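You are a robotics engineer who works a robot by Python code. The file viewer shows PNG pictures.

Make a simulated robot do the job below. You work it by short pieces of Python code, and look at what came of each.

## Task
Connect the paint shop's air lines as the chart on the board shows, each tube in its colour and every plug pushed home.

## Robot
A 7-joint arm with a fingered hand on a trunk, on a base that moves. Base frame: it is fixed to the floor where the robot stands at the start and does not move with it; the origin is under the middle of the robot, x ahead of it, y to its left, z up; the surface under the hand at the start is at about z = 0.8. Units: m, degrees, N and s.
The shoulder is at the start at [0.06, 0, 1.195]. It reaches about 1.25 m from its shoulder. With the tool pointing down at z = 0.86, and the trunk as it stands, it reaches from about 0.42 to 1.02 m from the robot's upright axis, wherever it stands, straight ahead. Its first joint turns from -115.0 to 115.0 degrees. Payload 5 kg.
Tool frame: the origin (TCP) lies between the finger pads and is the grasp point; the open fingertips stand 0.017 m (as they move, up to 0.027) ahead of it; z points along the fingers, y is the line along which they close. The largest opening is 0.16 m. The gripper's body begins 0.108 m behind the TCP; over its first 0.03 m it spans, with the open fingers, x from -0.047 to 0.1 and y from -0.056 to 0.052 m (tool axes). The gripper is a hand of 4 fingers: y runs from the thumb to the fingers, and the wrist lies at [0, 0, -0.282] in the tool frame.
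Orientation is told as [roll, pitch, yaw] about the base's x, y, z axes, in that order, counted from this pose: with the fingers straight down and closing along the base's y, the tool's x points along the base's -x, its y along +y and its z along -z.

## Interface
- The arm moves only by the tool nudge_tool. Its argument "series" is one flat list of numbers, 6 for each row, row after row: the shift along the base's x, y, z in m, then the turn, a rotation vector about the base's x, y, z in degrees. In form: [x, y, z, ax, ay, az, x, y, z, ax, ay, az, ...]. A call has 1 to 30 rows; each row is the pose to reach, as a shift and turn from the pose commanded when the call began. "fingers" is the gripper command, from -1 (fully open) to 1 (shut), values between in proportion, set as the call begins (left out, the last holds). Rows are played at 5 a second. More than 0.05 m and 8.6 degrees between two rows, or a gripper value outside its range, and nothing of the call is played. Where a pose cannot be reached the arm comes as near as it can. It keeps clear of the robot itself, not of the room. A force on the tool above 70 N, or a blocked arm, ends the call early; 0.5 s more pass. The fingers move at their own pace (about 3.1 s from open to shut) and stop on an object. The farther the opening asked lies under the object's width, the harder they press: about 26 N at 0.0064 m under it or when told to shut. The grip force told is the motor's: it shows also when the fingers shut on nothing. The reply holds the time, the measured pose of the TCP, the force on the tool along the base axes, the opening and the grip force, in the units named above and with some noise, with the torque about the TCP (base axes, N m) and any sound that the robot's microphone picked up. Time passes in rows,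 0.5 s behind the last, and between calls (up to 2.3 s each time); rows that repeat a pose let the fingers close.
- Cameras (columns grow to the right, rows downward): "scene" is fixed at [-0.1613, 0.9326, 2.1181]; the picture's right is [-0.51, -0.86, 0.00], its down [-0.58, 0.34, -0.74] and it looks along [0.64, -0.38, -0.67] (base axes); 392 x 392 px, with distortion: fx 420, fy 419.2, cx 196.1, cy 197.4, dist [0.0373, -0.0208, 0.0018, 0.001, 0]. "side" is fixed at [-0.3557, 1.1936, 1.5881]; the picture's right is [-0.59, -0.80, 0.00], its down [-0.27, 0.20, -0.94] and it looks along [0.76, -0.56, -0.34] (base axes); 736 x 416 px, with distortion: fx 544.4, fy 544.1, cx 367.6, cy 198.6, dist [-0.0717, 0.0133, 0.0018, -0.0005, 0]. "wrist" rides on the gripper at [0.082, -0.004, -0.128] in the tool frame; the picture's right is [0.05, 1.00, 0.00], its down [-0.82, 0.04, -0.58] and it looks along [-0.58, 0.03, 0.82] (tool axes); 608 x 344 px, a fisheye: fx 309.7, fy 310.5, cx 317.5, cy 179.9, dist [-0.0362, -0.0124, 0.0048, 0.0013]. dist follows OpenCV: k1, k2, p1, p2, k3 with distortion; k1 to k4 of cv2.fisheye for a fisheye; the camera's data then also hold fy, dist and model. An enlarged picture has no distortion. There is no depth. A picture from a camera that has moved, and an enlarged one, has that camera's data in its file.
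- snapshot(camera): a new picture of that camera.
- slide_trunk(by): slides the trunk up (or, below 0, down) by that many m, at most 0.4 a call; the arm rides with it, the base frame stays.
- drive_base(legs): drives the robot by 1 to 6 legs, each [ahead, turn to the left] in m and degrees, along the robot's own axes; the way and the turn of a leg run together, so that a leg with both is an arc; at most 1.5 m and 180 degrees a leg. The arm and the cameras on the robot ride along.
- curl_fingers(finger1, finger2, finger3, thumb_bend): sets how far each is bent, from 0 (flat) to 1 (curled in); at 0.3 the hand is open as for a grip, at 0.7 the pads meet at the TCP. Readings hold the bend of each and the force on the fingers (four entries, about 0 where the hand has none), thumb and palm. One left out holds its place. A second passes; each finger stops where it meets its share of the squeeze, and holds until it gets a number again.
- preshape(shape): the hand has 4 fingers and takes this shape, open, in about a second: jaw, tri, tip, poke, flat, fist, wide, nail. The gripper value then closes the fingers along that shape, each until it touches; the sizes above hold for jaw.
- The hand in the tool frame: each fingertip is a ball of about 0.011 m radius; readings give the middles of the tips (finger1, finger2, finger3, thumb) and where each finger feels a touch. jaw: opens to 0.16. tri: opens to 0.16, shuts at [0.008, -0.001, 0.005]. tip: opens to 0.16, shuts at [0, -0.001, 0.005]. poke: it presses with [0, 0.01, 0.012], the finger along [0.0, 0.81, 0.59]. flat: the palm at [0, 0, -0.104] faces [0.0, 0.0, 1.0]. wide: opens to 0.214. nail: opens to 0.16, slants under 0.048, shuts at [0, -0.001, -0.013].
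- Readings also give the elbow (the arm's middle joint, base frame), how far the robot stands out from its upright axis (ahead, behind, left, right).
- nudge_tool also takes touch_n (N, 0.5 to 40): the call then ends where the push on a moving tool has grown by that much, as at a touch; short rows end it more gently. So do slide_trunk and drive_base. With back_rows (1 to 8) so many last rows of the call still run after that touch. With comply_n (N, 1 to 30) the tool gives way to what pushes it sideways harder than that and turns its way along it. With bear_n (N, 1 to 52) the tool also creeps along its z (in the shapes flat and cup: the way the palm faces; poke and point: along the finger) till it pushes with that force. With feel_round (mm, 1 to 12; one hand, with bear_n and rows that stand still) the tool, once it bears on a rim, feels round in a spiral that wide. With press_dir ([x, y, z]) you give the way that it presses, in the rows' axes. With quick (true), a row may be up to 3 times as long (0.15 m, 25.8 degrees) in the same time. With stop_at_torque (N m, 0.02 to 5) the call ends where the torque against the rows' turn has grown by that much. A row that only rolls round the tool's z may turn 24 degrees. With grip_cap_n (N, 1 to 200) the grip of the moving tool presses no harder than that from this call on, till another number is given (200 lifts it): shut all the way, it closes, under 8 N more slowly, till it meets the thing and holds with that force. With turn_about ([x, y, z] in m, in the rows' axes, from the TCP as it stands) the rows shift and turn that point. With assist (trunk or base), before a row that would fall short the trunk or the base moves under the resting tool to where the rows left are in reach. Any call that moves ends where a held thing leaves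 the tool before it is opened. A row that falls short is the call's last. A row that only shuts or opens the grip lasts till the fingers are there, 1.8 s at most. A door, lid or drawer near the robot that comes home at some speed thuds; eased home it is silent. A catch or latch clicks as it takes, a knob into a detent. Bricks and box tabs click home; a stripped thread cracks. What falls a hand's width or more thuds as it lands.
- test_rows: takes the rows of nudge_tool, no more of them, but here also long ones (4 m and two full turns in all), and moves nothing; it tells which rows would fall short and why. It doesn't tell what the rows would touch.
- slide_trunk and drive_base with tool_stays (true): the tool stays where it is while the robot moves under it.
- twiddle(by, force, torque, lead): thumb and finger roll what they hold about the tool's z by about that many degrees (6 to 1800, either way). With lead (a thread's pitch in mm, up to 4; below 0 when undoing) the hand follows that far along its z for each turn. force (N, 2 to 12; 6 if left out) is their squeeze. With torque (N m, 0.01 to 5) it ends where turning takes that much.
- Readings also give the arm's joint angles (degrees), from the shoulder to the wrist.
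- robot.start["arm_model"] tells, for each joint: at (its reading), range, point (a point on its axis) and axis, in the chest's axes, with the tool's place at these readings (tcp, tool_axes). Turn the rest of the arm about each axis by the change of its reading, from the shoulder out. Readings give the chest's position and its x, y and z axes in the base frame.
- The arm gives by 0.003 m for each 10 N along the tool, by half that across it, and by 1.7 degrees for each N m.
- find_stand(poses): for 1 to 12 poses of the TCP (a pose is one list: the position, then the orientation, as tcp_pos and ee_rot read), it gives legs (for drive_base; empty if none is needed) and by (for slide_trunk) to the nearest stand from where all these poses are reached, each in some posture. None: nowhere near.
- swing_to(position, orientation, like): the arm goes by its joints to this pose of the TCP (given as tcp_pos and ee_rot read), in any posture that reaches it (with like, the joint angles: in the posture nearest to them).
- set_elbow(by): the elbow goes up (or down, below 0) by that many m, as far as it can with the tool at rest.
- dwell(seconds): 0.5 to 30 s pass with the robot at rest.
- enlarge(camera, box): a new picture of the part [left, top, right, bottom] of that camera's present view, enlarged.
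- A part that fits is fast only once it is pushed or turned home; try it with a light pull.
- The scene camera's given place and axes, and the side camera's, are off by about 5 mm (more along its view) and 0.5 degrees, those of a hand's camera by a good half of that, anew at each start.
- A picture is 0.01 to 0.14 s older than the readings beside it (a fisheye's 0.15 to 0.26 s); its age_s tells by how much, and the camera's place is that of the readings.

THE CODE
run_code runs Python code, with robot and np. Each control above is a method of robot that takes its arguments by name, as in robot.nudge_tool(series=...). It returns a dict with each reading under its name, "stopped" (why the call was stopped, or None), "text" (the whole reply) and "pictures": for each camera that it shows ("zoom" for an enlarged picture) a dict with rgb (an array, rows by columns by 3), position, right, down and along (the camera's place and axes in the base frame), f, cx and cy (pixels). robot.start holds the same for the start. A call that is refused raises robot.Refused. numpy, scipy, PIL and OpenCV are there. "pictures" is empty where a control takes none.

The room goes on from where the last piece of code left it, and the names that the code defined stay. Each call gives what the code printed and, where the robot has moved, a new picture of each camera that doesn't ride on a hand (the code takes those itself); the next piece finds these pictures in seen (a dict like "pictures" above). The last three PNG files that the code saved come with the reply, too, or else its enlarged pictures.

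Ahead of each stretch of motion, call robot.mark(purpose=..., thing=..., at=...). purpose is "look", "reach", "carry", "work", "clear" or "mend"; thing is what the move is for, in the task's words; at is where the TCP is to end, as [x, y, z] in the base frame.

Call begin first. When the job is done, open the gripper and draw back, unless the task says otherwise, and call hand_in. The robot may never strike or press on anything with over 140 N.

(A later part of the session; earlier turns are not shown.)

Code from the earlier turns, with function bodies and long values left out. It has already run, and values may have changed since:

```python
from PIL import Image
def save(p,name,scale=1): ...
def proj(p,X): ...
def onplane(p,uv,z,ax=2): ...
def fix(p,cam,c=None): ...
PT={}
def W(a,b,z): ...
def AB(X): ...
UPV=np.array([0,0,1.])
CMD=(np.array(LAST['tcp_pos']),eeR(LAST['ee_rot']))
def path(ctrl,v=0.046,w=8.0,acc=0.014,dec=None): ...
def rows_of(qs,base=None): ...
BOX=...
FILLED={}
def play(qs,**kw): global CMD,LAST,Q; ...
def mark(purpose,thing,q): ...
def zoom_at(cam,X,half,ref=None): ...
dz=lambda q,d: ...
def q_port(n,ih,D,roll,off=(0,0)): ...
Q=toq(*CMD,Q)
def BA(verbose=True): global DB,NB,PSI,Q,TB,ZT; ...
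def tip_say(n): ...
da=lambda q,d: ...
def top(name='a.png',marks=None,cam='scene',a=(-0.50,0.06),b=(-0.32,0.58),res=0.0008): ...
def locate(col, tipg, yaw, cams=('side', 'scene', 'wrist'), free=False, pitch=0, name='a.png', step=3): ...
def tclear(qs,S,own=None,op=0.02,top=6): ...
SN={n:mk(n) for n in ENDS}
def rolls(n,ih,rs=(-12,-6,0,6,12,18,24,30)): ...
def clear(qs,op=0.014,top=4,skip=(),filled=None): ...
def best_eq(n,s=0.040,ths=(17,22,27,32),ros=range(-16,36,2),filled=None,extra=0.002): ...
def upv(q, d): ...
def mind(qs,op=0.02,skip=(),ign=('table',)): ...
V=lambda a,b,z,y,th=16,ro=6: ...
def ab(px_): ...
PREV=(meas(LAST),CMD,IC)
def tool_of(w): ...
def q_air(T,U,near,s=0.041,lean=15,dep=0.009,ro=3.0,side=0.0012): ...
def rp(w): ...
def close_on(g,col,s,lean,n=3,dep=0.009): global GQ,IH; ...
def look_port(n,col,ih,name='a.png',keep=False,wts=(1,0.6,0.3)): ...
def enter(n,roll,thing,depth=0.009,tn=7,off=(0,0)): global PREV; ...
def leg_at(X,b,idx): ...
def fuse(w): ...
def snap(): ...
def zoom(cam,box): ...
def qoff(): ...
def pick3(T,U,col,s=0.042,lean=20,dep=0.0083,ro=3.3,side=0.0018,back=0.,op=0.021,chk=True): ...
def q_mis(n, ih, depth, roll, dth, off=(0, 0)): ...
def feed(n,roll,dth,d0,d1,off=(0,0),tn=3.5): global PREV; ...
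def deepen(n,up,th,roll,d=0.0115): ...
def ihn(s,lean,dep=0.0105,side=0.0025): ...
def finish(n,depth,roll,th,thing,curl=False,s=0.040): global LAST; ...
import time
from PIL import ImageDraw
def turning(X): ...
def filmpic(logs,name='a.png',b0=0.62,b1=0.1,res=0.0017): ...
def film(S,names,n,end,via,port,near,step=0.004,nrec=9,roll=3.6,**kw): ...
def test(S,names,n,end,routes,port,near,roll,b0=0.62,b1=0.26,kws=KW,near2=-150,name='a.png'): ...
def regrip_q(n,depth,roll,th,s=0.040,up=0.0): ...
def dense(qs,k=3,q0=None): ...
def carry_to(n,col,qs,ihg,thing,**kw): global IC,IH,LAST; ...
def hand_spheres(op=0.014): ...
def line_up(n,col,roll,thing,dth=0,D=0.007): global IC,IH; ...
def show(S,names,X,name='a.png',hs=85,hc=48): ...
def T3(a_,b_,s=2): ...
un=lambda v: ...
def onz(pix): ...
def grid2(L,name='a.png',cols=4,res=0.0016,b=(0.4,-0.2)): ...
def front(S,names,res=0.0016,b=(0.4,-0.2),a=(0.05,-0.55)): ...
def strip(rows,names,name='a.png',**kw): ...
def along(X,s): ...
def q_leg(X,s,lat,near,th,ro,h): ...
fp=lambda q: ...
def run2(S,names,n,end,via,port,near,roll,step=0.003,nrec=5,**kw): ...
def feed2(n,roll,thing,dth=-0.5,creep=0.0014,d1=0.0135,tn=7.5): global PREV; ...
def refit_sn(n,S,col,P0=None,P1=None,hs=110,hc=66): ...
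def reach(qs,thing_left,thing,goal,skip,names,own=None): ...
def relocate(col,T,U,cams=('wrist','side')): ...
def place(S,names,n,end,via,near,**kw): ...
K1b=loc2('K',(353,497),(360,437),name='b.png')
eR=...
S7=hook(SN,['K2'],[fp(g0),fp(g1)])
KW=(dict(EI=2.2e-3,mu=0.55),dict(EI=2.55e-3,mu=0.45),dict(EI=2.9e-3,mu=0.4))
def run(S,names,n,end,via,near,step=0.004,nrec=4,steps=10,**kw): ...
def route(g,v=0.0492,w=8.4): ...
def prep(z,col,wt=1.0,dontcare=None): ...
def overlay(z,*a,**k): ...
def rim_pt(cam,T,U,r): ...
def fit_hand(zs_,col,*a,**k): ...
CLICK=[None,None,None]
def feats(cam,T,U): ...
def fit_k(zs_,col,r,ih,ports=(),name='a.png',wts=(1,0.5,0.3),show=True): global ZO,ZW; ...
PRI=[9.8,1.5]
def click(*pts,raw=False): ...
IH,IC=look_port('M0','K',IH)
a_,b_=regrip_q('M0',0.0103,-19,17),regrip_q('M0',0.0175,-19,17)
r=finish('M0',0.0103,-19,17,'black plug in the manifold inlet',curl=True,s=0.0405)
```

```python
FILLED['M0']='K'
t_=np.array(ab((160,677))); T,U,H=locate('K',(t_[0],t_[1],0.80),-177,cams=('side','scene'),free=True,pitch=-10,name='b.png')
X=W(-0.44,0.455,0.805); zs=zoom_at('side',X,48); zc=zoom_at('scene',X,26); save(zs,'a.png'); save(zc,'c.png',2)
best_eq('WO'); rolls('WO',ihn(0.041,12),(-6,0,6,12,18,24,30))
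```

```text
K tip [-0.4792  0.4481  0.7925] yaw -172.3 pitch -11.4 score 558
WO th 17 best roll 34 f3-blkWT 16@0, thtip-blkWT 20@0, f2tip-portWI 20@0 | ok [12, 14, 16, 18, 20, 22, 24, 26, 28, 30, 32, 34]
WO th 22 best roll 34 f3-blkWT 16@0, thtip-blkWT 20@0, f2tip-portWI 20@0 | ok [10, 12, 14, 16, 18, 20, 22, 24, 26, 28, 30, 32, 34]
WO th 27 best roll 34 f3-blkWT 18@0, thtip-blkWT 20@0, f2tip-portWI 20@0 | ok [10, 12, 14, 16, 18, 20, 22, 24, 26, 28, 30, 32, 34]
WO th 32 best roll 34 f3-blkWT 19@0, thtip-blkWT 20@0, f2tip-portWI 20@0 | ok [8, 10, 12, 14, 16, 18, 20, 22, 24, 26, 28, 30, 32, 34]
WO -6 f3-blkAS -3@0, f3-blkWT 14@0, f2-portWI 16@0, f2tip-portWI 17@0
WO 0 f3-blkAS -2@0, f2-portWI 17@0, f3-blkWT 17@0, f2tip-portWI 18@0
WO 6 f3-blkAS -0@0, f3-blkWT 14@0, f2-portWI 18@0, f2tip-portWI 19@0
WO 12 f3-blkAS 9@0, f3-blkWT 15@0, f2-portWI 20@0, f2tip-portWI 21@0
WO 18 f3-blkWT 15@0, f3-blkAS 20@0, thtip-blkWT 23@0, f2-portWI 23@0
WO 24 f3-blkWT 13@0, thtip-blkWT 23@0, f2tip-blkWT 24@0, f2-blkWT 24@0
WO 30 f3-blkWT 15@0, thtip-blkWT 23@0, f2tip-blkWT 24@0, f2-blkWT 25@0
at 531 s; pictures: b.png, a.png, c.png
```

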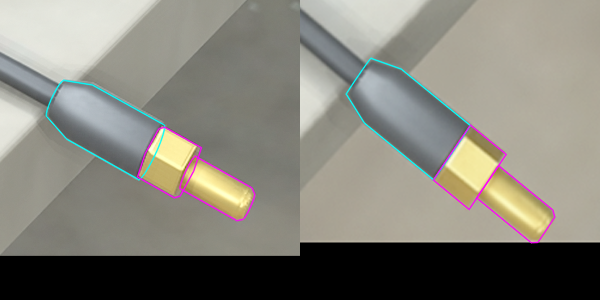

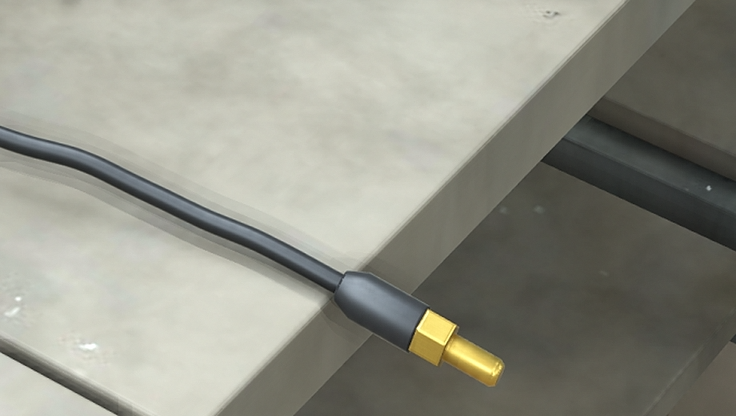

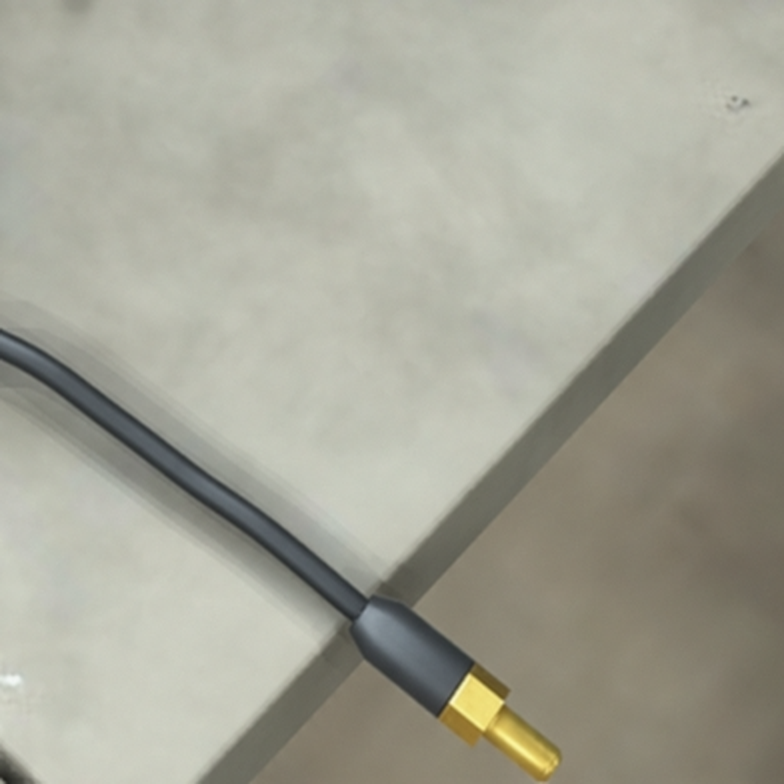

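```python
fs,fc=fix(zs,'side'),fix(zc,'scene')
for q in((784,152),(560,388),(250,725)): print(AB(onplane(fc,(q[0]/2,q[1]/2),0.7998)))
for q in((625,0),(400,235),(225,410)): print(AB(onplane(fs,q,0.7998)))
Kf=(T,U); tb=BOX['table'].copy(); BOX['table']=np.array([-0.432,0.3,-1.2,1.2,0.7,0.8])
for s in(0.042,0.040,0.038):
    for ro in(6,9,12):
        g=q_air(T,U,-172,s=s,lean=20,dep=0.0083,ro=ro,side=0.0018); print(s,ro,g,clear(g,0.021,3),'| shut',clear(g,0.005,3))
```

```text
[-0.4298  0.3116  0.7998]
[-0.4291  0.3876  0.7998]
[-0.4298  0.4873  0.7998]
[-0.4294  0.2894  0.7998]
[-0.4314  0.4239  0.7998]
[-0.4311  0.5119  0.7998]
Traceback (most recent call last):
  File "code259", line 4, in <module>
    Kf=(T,U); tb=BOX['table'].copy(); BOX['table']=np.array([-0.432,0.3,-1.2,1.2,0.7,0.8])
                 ^^^^^^^^^^^^^^^^^
AttributeError: 'tuple' object has no attribute 'copy'
at 531 s; pictures: none, as the robot has not moved
```

```python
BOX['table']=(-0.4315,0.3,-1.2,1.2,0.7,0.8)
for s in(0.042,0.040,0.038):
    for ro in(6,9,12):
        g=q_air(T,U,-172,s=s,lean=20,dep=0.0083,ro=ro,side=0.0018); print(s,ro,g,clear(g,0.021,3),'| shut',clear(g,0.005,3))
```

```text
0.042 6 [  -0.44      0.4534    0.809  -172.2558    8.6194    6.    ] f2tip-table 1@0, thtip-table 2@0, th-table 5@0 | shut f1-table -15@0, f2tip-table 1@0, thtip-table 1@0
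0.042 9 [  -0.4401    0.4542    0.809  -172.2558    8.6194    9.    ] thtip-table 1@0, f2tip-table 2@0, th-table 4@0 | shut f1-table -10@0, thtip-table 1@0, f2tip-table 2@0
0.042 12 [  -0.4403    0.4551    0.809  -172.2558    8.6194   12.    ] thtip-table 1@0, th-table 2@0, f2tip-table 3@0 | shut f1-table -5@0, thtip-table 0@0, f2tip-table 2@0
0.04 6 [  -0.442     0.4531    0.8087 -172.2558    8.6194    6.    ] f2tip-table 2@0, thtip-table 3@0, f1-table 6@0 | shut f1-table -15@0, f2tip-table 2@0, thtip-table 3@0
0.04 9 [  -0.4421    0.4539    0.8086 -172.2558    8.6194    9.    ] thtip-table 3@0, f2tip-table 3@0, th-table 5@0 | shut f1-table -10@0, thtip-table 2@0, f2tip-table 3@0
0.04 12 [  -0.4422    0.4547    0.8086 -172.2558    8.6194   12.    ] thtip-table 2@0, f2tip-table 4@0, th-table 4@0 | shut f1-table -5@0, thtip-table 2@0, f2tip-table 3@0
0.038 6 [  -0.4439    0.4528    0.8083 -172.2558    8.6194    6.    ] f2tip-table 3@0, thtip-table 5@0, f1-table 6@0 | shut f1-table -15@0, f2tip-table 3@0, thtip-table 4@0
0.038 9 [  -0.444     0.4536    0.8082 -172.2558    8.6194    9.    ] f2tip-table 4@0, thtip-table 4@0, th-table 7@0 | shut f1-table -10@0, thtip-table 4@0, f2tip-table 4@0
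0.038 12 [  -0.4441    0.4544    0.8082 -172.2558    8.6194   12.    ] thtip-table 4@0, f2tip-table 5@0, th-table 6@0 | shut f1-table -5@0, thtip-table 4@0, f2tip-table 4@0
at 531 s; pictures: none, as the robot has not moved
```

```python
hov=dz(q_air(T,U,-172,s=0.040,lean=21,dep=0.0083,ro=12,side=0.0018),0.028)
qs=path([Q,upv(Q,0.018)+[0,-0.003,0.003,0,2,6],Q+[-0.04,-0.008,0.07,-6,0,19],V(-0.24,0.455,1.02,-80,12,8),dz(hov,0.08)+[0.02,0,0,10,0,0],hov],v=0.0485,w=8.4,acc=0.012,dec=0.007)
if reach(qs,'black plug in the manifold inlet','other plug of the black tube',dz(hov,-0.028),('M0',),('B1','G1','K1')):
    T,U,H=relocate('K',T,U)
```

```text
27 thtip-plugM1 4@0, th-plugM1 5@0, thtip-tubeM1 9@0, th-tubeM1 10@0 | 
every row is in reach
fingertips at the last pose, as now be
t 532.8 stop: None | q [-0.0284  0.4708  0.9149] [ -0.2  17.2 -18.7] | F(a,b,z) [-0.4  0.2  0.2] | op 0.0226 grip 0.0 | J [-55.0, 74.6, -4.5, 37.1, -22.6, 67.2, -46.2]
    mean force: [2.25, 1.18, 0.34]
    joints allow a turn about the tool's z of: [230.0, -130.0]
[0.0, 0.0, 0.0, 0.0, 0.0, 0.0]
t 538.7 stop: None | q [-0.4427  0.4546  0.836 ] [-172.2    9.7   12.5] | F(a,b,z) [ 0.3 -1.   1. ] | op 0.0219 grip 0.0 | J [-87.7, 57.1, -30.0, 96.7, 29.4, 51.0, 111.1]
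    joints allow a turn about the tool's z of: [70.0, -350.0]
K tip [-0.479   0.4478  0.7921] yaw -170.4 pitch -12.7 score 679
at 539 s; pictures: scene, side, a.png
```

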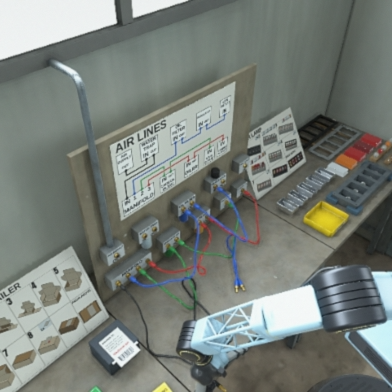

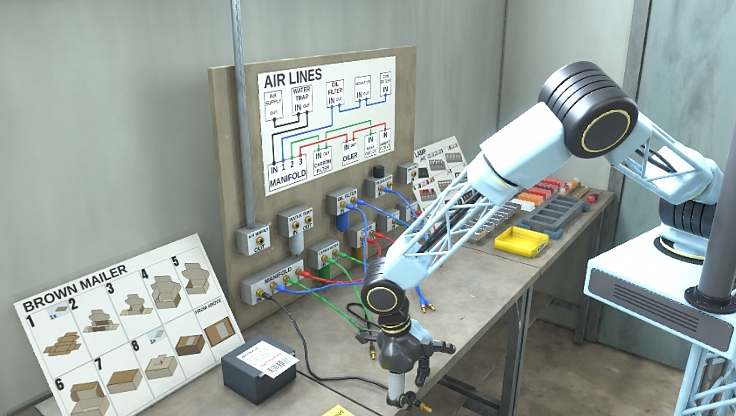

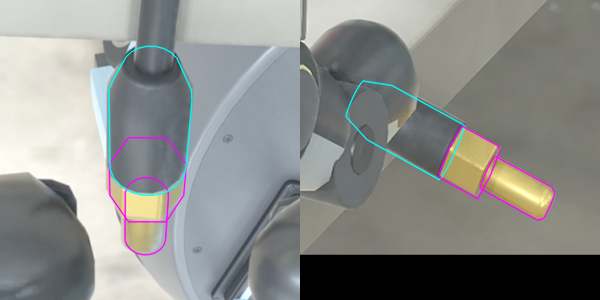

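```python
ihg=ihn(0.039,14); pre=q_port('WO',ihg,0.013,17)
def route(g): return path([g,dz(g,0.035),V(-0.40,0.41,0.93,-135,14,10),V(-0.29,0.31,1.04,-65,18,12),V(-0.16,0.28,1.07,-10,15,16),da(pre,-0.03),pre],v=0.0492,w=8.4,acc=0.02,dec=0.012)
g=q_air(T,U,Q[3],s=0.040,lean=22,dep=0.0083,ro=12,side=0.0018)+qoff(); qs=route(g)
print(len(qs),clear(dense(qs[1:],q0=qs[0]),0.006,4)); t=robot.test_rows(series=rows_of(qs))['text']; print(t[:60])
y=np.radians(g[3]); q1=path([Q,dz(g,0.010)+np.r_[np.cos(y),np.sin(y),0,0,0,0]*0.001,g],v=0.009,w=4,acc=0.005,dec=0.002); print(g,clear(dense(q1),0.021,3))
if t.startswith('every') and mind(dense(q1),0.021,ign=())>0.001:
    r=play(q1); print(r['finger forces'])
    if not r['stopped'] and max(r['finger forces'])<6: r=close_on(g,'K',0.040,20,3)
```

```text
25 f1-table 15@0, thtip-table 17@0, th-table 19@0, f2tip-table 21@0
every row is in reach
fingertips at the last pose, as now be
[  -0.4422    0.4551    0.809  -170.3732    9.2925   12.    ] thtip-table 3@20, f2tip-table 4@20, th-table 6@20
t 540.5 stop: None | q [-0.4433  0.4578  0.8089] [-170.6    9.4   12.3] | F(a,b,z) [ 0.9  0.6 -0.7] | op 0.0219 grip 0.1 | J [-87.4, 59.5, -29.2, 96.0, 30.3, 48.9, 109.4]
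    joints allow a turn about the tool's z of: [70.0, -350.0]
[0.0, 0.0, 0.1, 0.1, 0.0, 0.0]
t 542.3 stop: None | q [-0.4431  0.4575  0.809 ] [-170.7    9.4   12.3] | F(a,b,z) [-0.7  0.1  1.3] | op 0.0047 grip 14.2 | J [-87.4, 59.5, -29.2, 96.0, 30.4, 48.8, 109.4]
    mean force: [0.14, -0.21, 0.31]
    touch: [-, [0.0001, 0.0062, -0.0026], -, [-0.0012, -0.008, -0.0028]]
    joints allow a turn about the tool's z of: [70.0, -350.0]
[0.0, 10.3, 0.0, 0.0, 9.9, 0.0] [-0.0001, 0.012, -0.0124] [-0.0002, -0.0177, -0.0133]
in hand: s 47.2 depth 9.8 side 2.5 | lean 31.4 skew 1.5 | score 29
marks in c.png [[322.0, 192.0], [296.0, 441.0], [286.0, 541.0]]
at 542 s; pictures: scene, side, c.png, a.png
```

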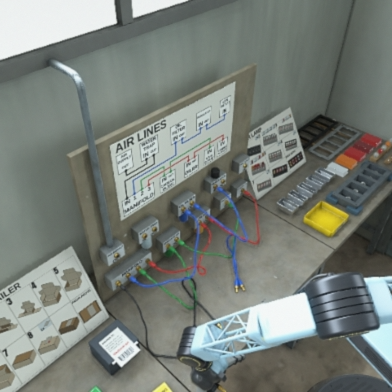

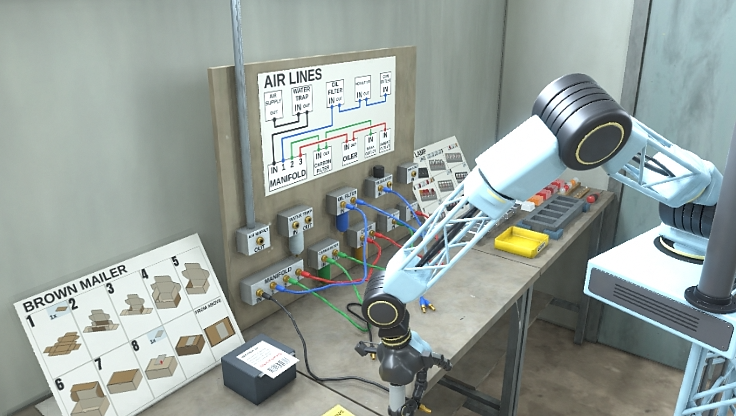

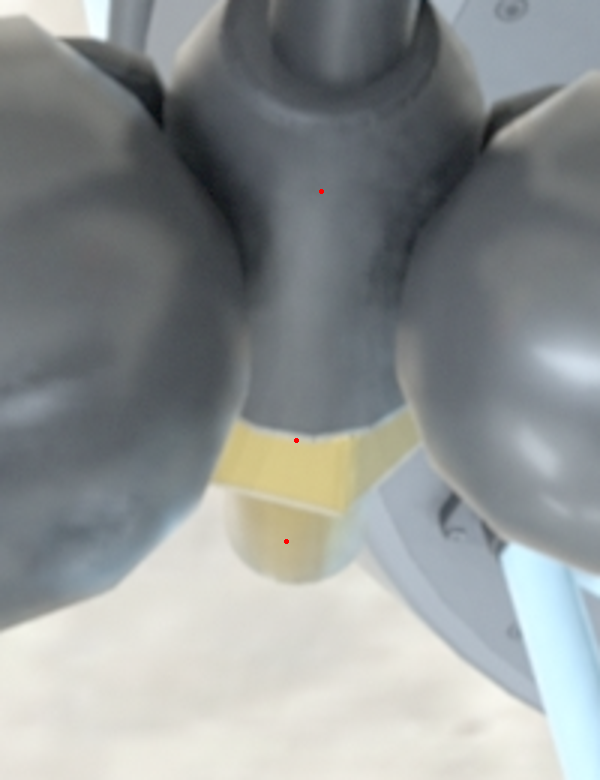

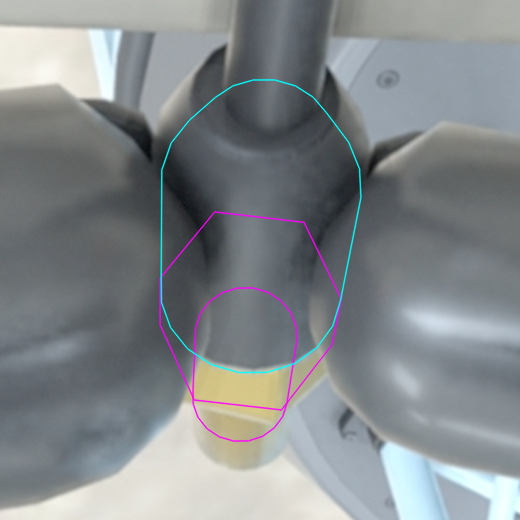

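```python
ihg=ihn(0.040,17); pre=q_port('WO',ihg,0.012,17)
qs=route(Q.copy()); r=carry_to('WO','K',qs,ihg,'black tube to the water trap outlet',fingers=1.0)
```

```text
t 547.8 stop: None | q [-0.0526  0.2885  1.0597] [ 0.  17.1 17.2] | F(a,b,z) [ 0.4  0.5 -0.1] | op 0.0027 grip 26.0 | J [-27.7, 41.3, 9.2, 85.8, 8.4, 31.9, -76.4]
    touch: [-, [0.0016, 0.0047, -0.0019], -, [-0.0005, -0.0088, -0.0018]]
    joints allow a turn about the tool's z of: [280.0, -140.0]
[0.1, 21.2, 0.0, 0.1, 21.1, 0.0]
reg ['WO'] mm [ 0.8 -1.4  0.2] deg [ 0.03  0.02 -0.  ] res 0.1
in hand: s 40.0 depth 9.3 side 3.1 | lean 25.1 skew 0.5 | score 43
marks in c.png [[313.0, 148.0], [299.0, 442.0], [292.0, 583.0]]
tip from port (a,b,z) mm [-14.7   2.5  -6.2] yaw 2.0 pitch -7.9 | tool seen - cmd mm [-0.9  2.  -1.7]
at 548 s; pictures: scene, side, c.png, a.png
```

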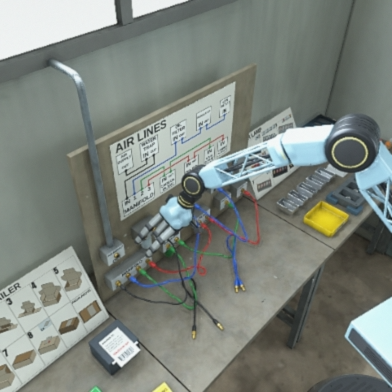

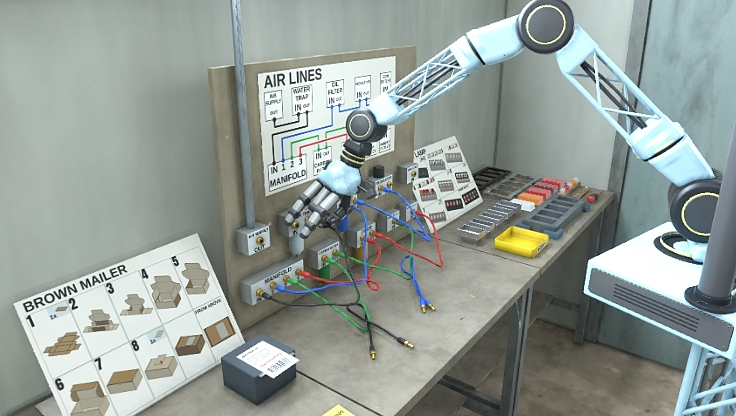

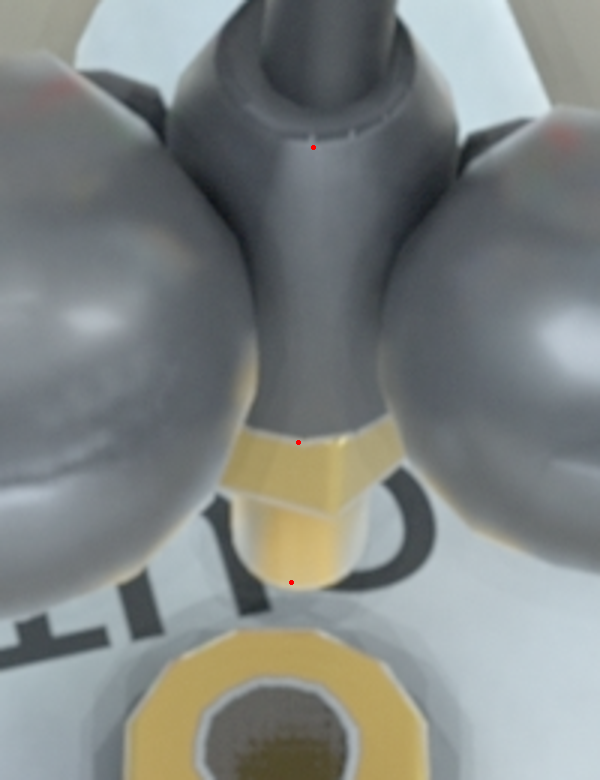

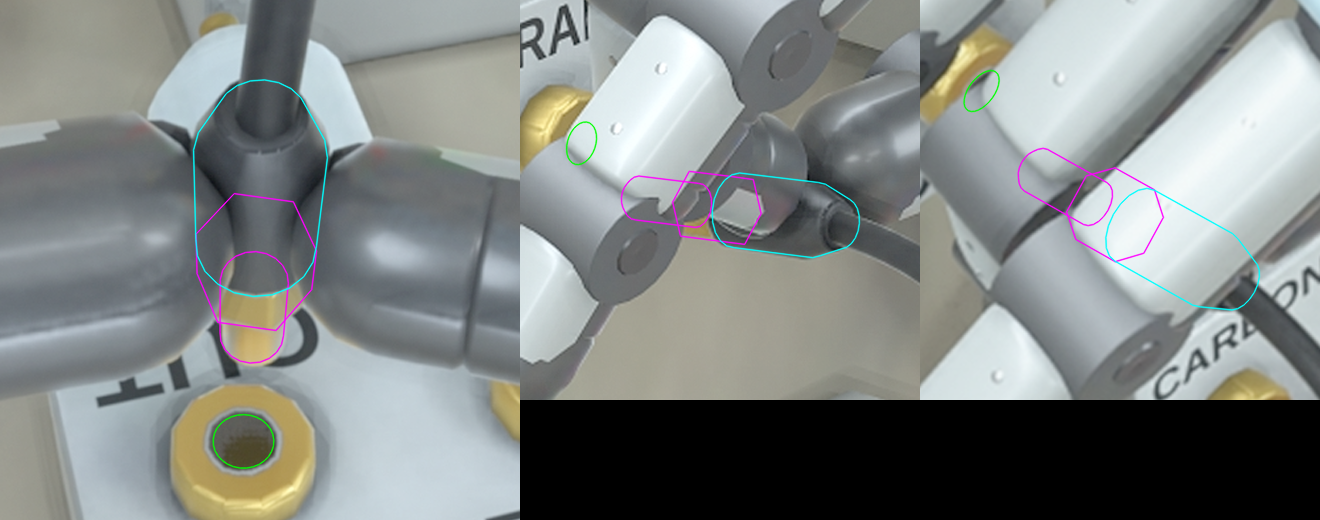

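```python
def side_check(name='b.png',deps=(0,)):
    pc,Rc=CMD; T=pc+Rc@IC[0]; U=Rc@IC[1]; c=T-U*0.05; z=zoom_at('side',c,40); cam=fix(z,'side'); q=np.array(proj(cam,c)); o=np.round(q-[70,50]); k=6
    im=Image.fromarray((255*(z['rgb']/255.)**0.55).astype(np.uint8)).crop((*o,*(o+[140,100]))).resize((140*k,100*k),Image.BICUBIC); d=ImageDraw.Draw(im)
    e1=un(np.cross(UPV,U)); e2=np.cross(U,e1); a=np.linspace(0,2*np.pi,13); wr=un(c-(pc+Rc@np.array([0.082,-0.004,-0.128])))
    for r_ in(0.0045,):
        for p_ in proj(cam,c+r_*(np.cos(a)[:,None]*e1+np.sin(a)[:,None]*e2)): u,v=(p_-o+0.5)*k; d.ellipse([u-2,v-2,u+2,v+2],fill=(255,0,0))
    u,v=(q-o+0.5)*k; u2,v2=(np.array(proj(cam,c+wr*0.002))-o+0.5)*k; d.line([(u,v),(u2,v2)],fill=(0,255,0)); d.ellipse([u-2,v-2,u+2,v+2],fill=(0,255,0)); im.save(name); print('centre',round(u),round(v),'2 mm along the ray ->',round(u2),round(v2))
def relook(n,*pts):
    global IH,IC
    click(*pts); IH,IC=look_port(n,'K',IH); CLICK[:]=[None]*3; side_check()
PRI[:]=[10.0,1.5]; relook('WO',(316,138),(303,438),(297,590))
```

```text
reg ['WO'] mm [ 0.8 -1.4  0.2] deg [ 0.03  0.02 -0.  ] res 0.1
in hand: s 40.0 depth 9.8 side 3.1 | lean 24.1 skew 0.2 | score 40
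marks in c.png [[310.0, 138.0], [299.0, 442.0], [293.0, 590.0]]
tip from port (a,b,z) mm [-14.4   2.7  -5.9] yaw 2.0 pitch -6.8 | tool seen - cmd mm [-0.9  2.  -1.7]
centre 423 304 2 mm along the ray -> 394 326
at 548 s; pictures: c.png, a.png, b.png
```

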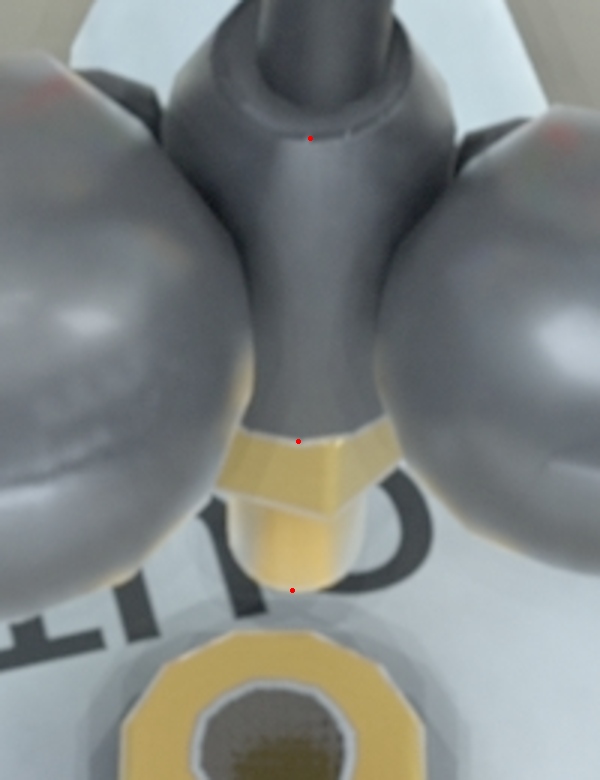

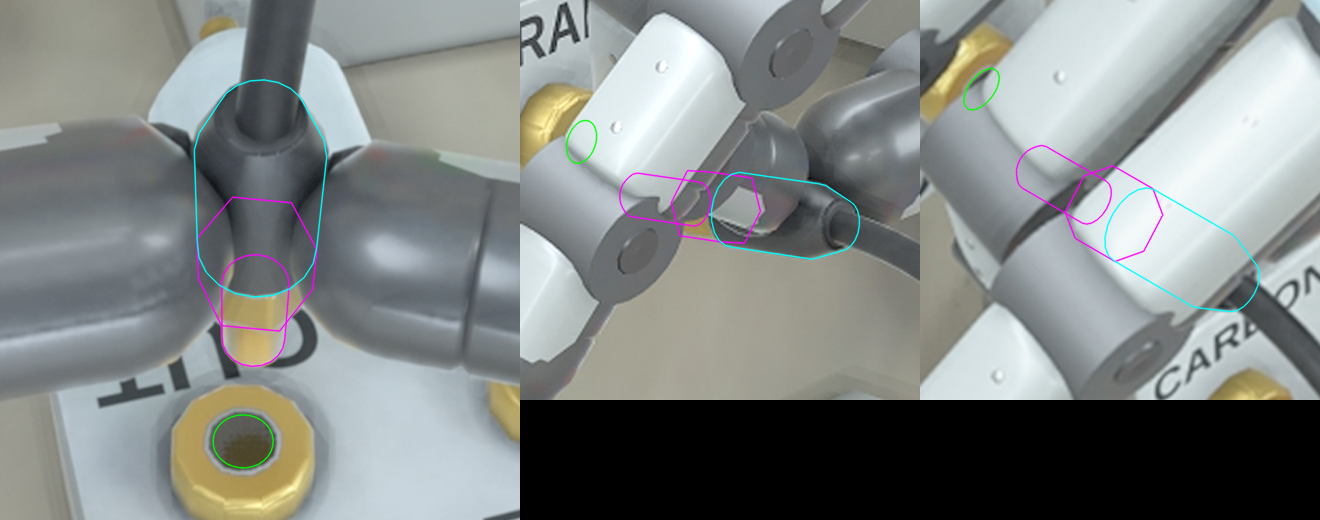

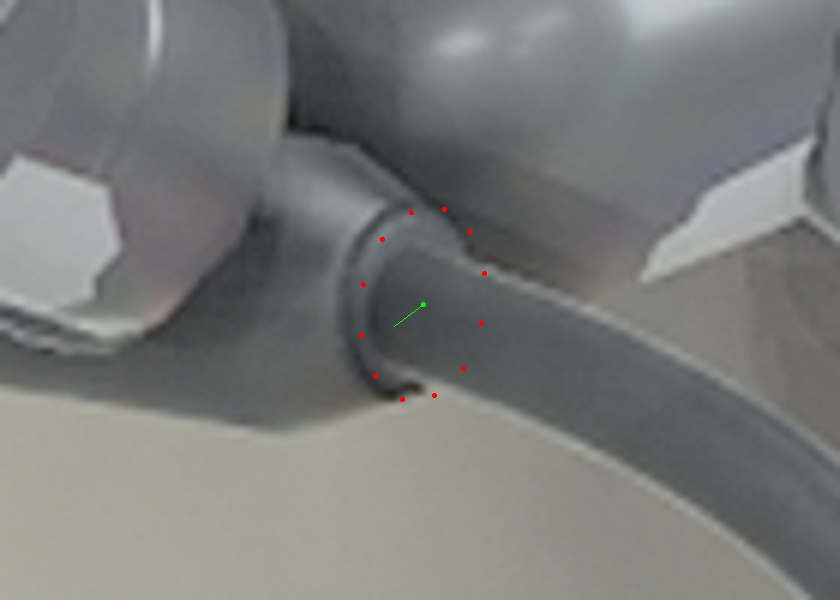

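```python
def feed3(n,roll,thing,dth=-0.5,creep=0.0,d1=0.0135,tn=7.5):
    global PREV
    PREV=(tool_of(snap()),CMD,IC); ro=np.radians(roll); off=(creep*np.sin(ro),-creep*np.cos(ro)); q=lambda d:q_mis(n,IC,d,roll,dth,off)
    qs=path([Q,q(-0.008)],v=0.005,w=3,acc=0.005)+[q(d) for d in [-0.006,-0.004,-0.002,-0.0003]+list(np.arange(0.0015,d1+1e-6,0.002))]
    print(len(qs),clear(qs,0.006,3,skip=(n,)))
    if mind(qs,0.006,(n,))<0.001: print('NOT MOVED'); return None
    mark('work',thing,q_port(n,IC,-0.0155,roll))
    r=play(qs,touch_n=tn,fingers=1.0); print(r['finger forces']); tip_say(n)
    w=snap(); save(zoom_at('wrist',PT[n]-NB*0.008,50,w),'b.png',1); return r
r=feed3('WO',17,'black plug into the water trap outlet',dth=-1,creep=0.0005)
```

```text
14 f3-blkWT 13@13, thtip-blkWT 23@13, f2tip-blkWT 24@13
t 551.5 stop: stopped in row 14: the force on the tool changed by as much as was asked; the commanded pose now lies on the row's line, as far along as the tool got | q [-0.0296  0.2869  1.0604] [-0.2 23.  17.2] | F(a,b,z) [-3.3  0.  -2.6] | op 0.0026 grip 25.9 | J [-28.9, 41.4, 7.7, 86.6, 7.3, 25.2, -74.9]
    touch: [-, [0.0016, 0.0049, -0.0028], -, [-0.0009, -0.0087, -0.0008]]
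    joints allow a turn about the tool's z of: [290.0, -140.0]
    stopped in row 14: the force on the tool changed by as much as was asked; the commanded pose now lies on the row's line, as far along as the tool got
[0.1, 21.1, 0.0, 0.0, 22.4, 0.0]
   tip by readings mm [ 9.6  0.1 -1.3] yaw 0.0 pitch -1.1
at 551 s; pictures: scene, side, b.png
```

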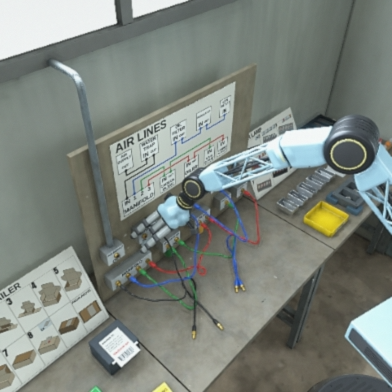

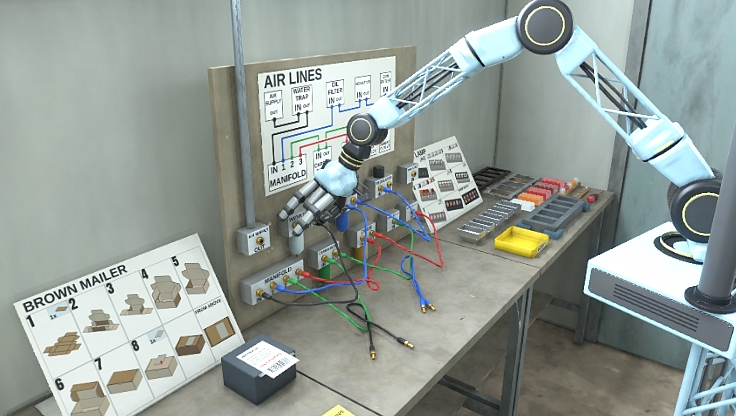

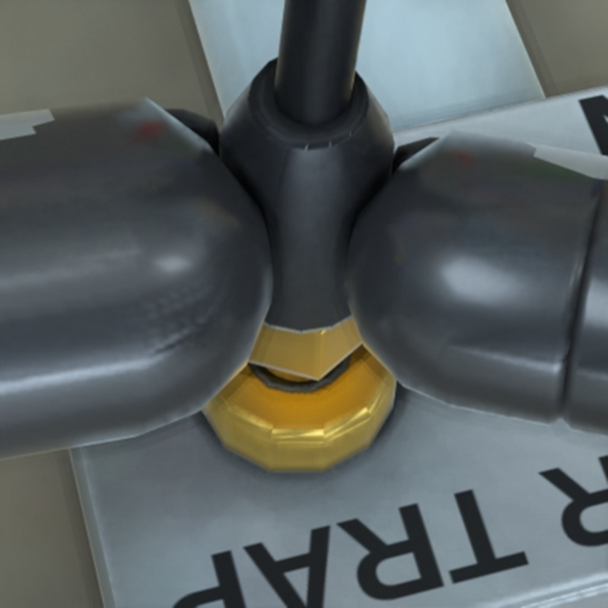

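```python
r=finish('WO',0.010,18,22,'black plug in the water trap outlet')
_=top('t0.png')
```

```text
offset [-0.7  2.1 -1.8]
f3-blkAS 21@0, f2tip-portWI 23@0, f2-portWI 23@0 | home f3-blkWT 14@0, f2-portWI 16@0, f2tip-portWI 17@0
t 553.8 stop: None | q [-0.0299  0.2878  1.052 ] [ 0.2 22.3 17.9] | F(a,b,z) [-0.1  0.7  0.1] | op 0.0198 grip 0.0 | J [-27.6, 42.2, 9.2, 86.5, 7.8, 25.2, -76.1]
    joints allow a turn about the tool's z of: [290.0, -140.0]
t 555.4 stop: None | q [-0.0292  0.287   1.0526] [ 0.2 22.2 17.9] | F(a,b,z) [ 0.4 -0.2 -0.9] | op 0.0073 grip 25.7 | J [-27.6, 42.2, 9.2, 86.3, 7.8, 25.3, -76.1]
    mean force: [0.42, 0.63, 0.06]
    touch: [-, [-0.0012, 0.0058, -0.009], -, [0.0006, -0.0067, -0.0103]]
    joints allow a turn about the tool's z of: [290.0, -140.0]
[0.1, 19.6, 0.0, 0.0, 18.9, 0.0] [-0.0008, 0.0131, -0.0136] [-0.0006, -0.0156, -0.0155]
t 557.3 stop: None | q [-0.0234  0.2877  1.0529] [ 0.1 22.1 17.9] | F(a,b,z) [-19.1  -1.2   0. ] | op 0.0072 grip 26.1 | J [-27.6, 43.2, 9.1, 84.6, 7.5, 26.4, -75.9]
    touch: [-, [0.001, 0.0066, -0.0082], -, [-0.0002, -0.0067, -0.0101]]
    joints allow a turn about the tool's z of: [290.0, -140.0]
    heard: snap
[0.0, 23.8, 0.0, 0.0, 26.6, 0.0]
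t 558.1 stop: None | q [-0.0232  0.2877  1.0547] [ 0.1 22.3 17.9] | F(a,b,z) [3.8 1.5 2.6] | op 0.0064 grip 25.7 | J [-27.5, 42.6, 9.3, 85.4, 7.5, 25.7, -75.9]
    touch: [-, [-0.0004, 0.0059, -0.0089], -, [-0.0004, -0.0069, -0.0098]]
    joints allow a turn about the tool's z of: [290.0, -140.0]
SNAPPED
at 558 s; pictures: scene, side, b.png, t0.png
```

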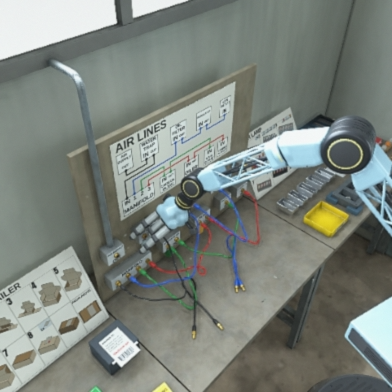

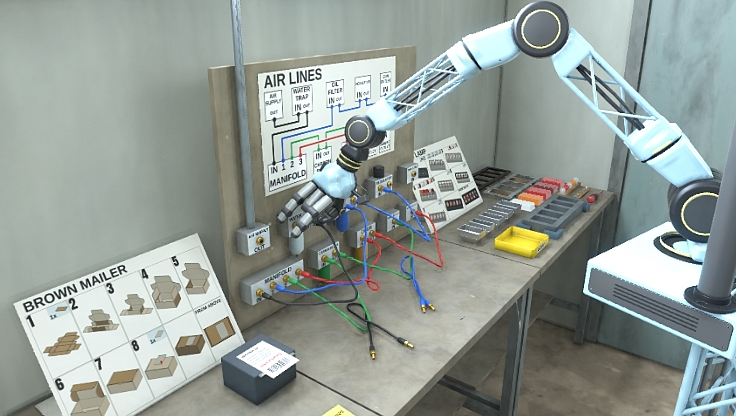

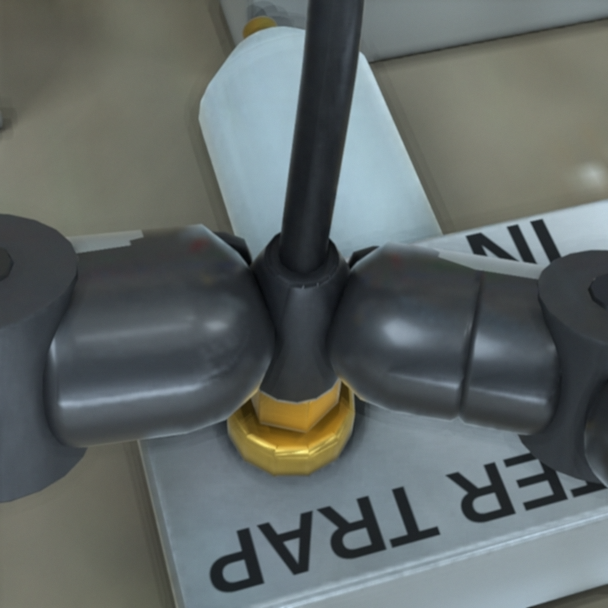

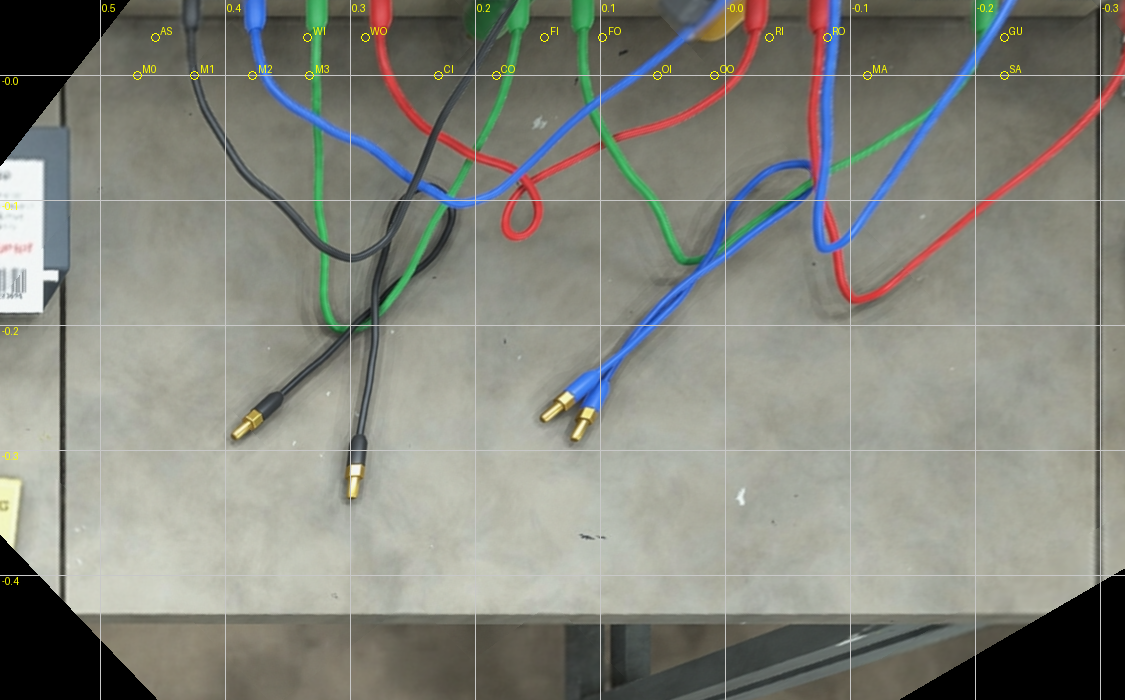

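```python
FILLED['WO']='K'
S_,F=run2(S7,['K2'],'K2',eR,[(-0.37,-0.13,0.98,-170,3,5),(-0.37,0.11,1.23,-100,3,20),(-0.37,0.35,1.31,-42,3,22),(-0.31,0.46,1.12,-15,-3,8),(-0.17,0.49,0.97,0,-8)],'M0',-205,-5,nrec=3,**KW[1])
S_,F=run2(S_,['K2'],'K2',1-eR,[(-0.37,0.38,0.93,-120,10),(-0.29,0.31,1.04,-65,12),(-0.16,0.28,1.07,-10,16)],'WO',-150,10,nrec=3,**KW[1])
SN['K2']=S_['K2']; print(np.round(SN['K2'].X[7:15],3))
show(SN,['K2','K1'],W(-0.15,0.36,0.9),hs=110,hc=62)
g=q_air(*K1b,-186,s=0.042,lean=21,dep=0.0083,ro=4); print(g,tclear([g,dz(g,0.028)],SN,('K1',1),0.021,5))
RW=[]; NM=['K1','G1','K2']; t0=time.time()
via=[(-0.39,0.31,0.87,-180,3),(-0.43,0.35,1.02,-135,3,8),(-0.36,0.42,1.24,-60,3,20),(-0.31,0.47,1.35,10,3,20),(-0.23,0.38,1.15,5,-15,5)]
for kw in KW:
    S_,F=run2(SN,NM,'K1',1,via,'WI',-186,-43,nrec=7,**kw); RW.append(F); print(time.time()-t0)
strip(RW,NM+['B1'],'b.png',res=0.0024,b=(0.65,0.12))
```

```text
36 turn 40 tip [-0.3833  0.3398  0.8053] rear z 0.806 yaw -140 | thtip-table 1@0, f1-table 2@0 | f1-K1[18] -5
23 turn -179 tip [0.0149 0.4692 0.9153] rear z 0.915 yaw 1 | f3-sign3 -16@0, body-plugM1 -14@0 | body-K2[19] -15, body-B1[20] -14, th-B1[19] -5
[[-0.145  0.314  0.965]
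 [-0.16   0.313  0.946]
 [-0.176  0.314  0.928]
 [-0.194  0.323  0.913]
 [-0.201  0.345  0.908]
 [-0.193  0.368  0.91 ]
 [-0.177  0.386  0.914]
 [-0.16   0.402  0.916]]
[  -0.2967    0.2939    0.815  -186.3466   21.3914    4.    ] cam-B1[12] -2, body-K2[11] -2, cam-K2[9] 1
37 turn -43 tip [-0.3114  0.4583  0.8049] rear z 0.814 yaw -223 | thtip-table 1@0, f1-table 2@0 | cam-K2[12] -18
13.648503065109253
37 turn -51 tip [-0.2902  0.4621  0.8049] rear z 0.817 yaw -230 | thtip-table 1@0, f1-table 2@0 | cam-K2[12] -15, body-K2[14] 10
25.704927921295166
37 turn -60 tip [-0.2644  0.4692  0.8049] rear z 0.820 yaw -240 | thtip-table 1@0, f1-table 2@0 | body-K2[14] -10, cam-K2[11] -3
37.03932595252991
at 558 s; pictures: a.png, b.png
```

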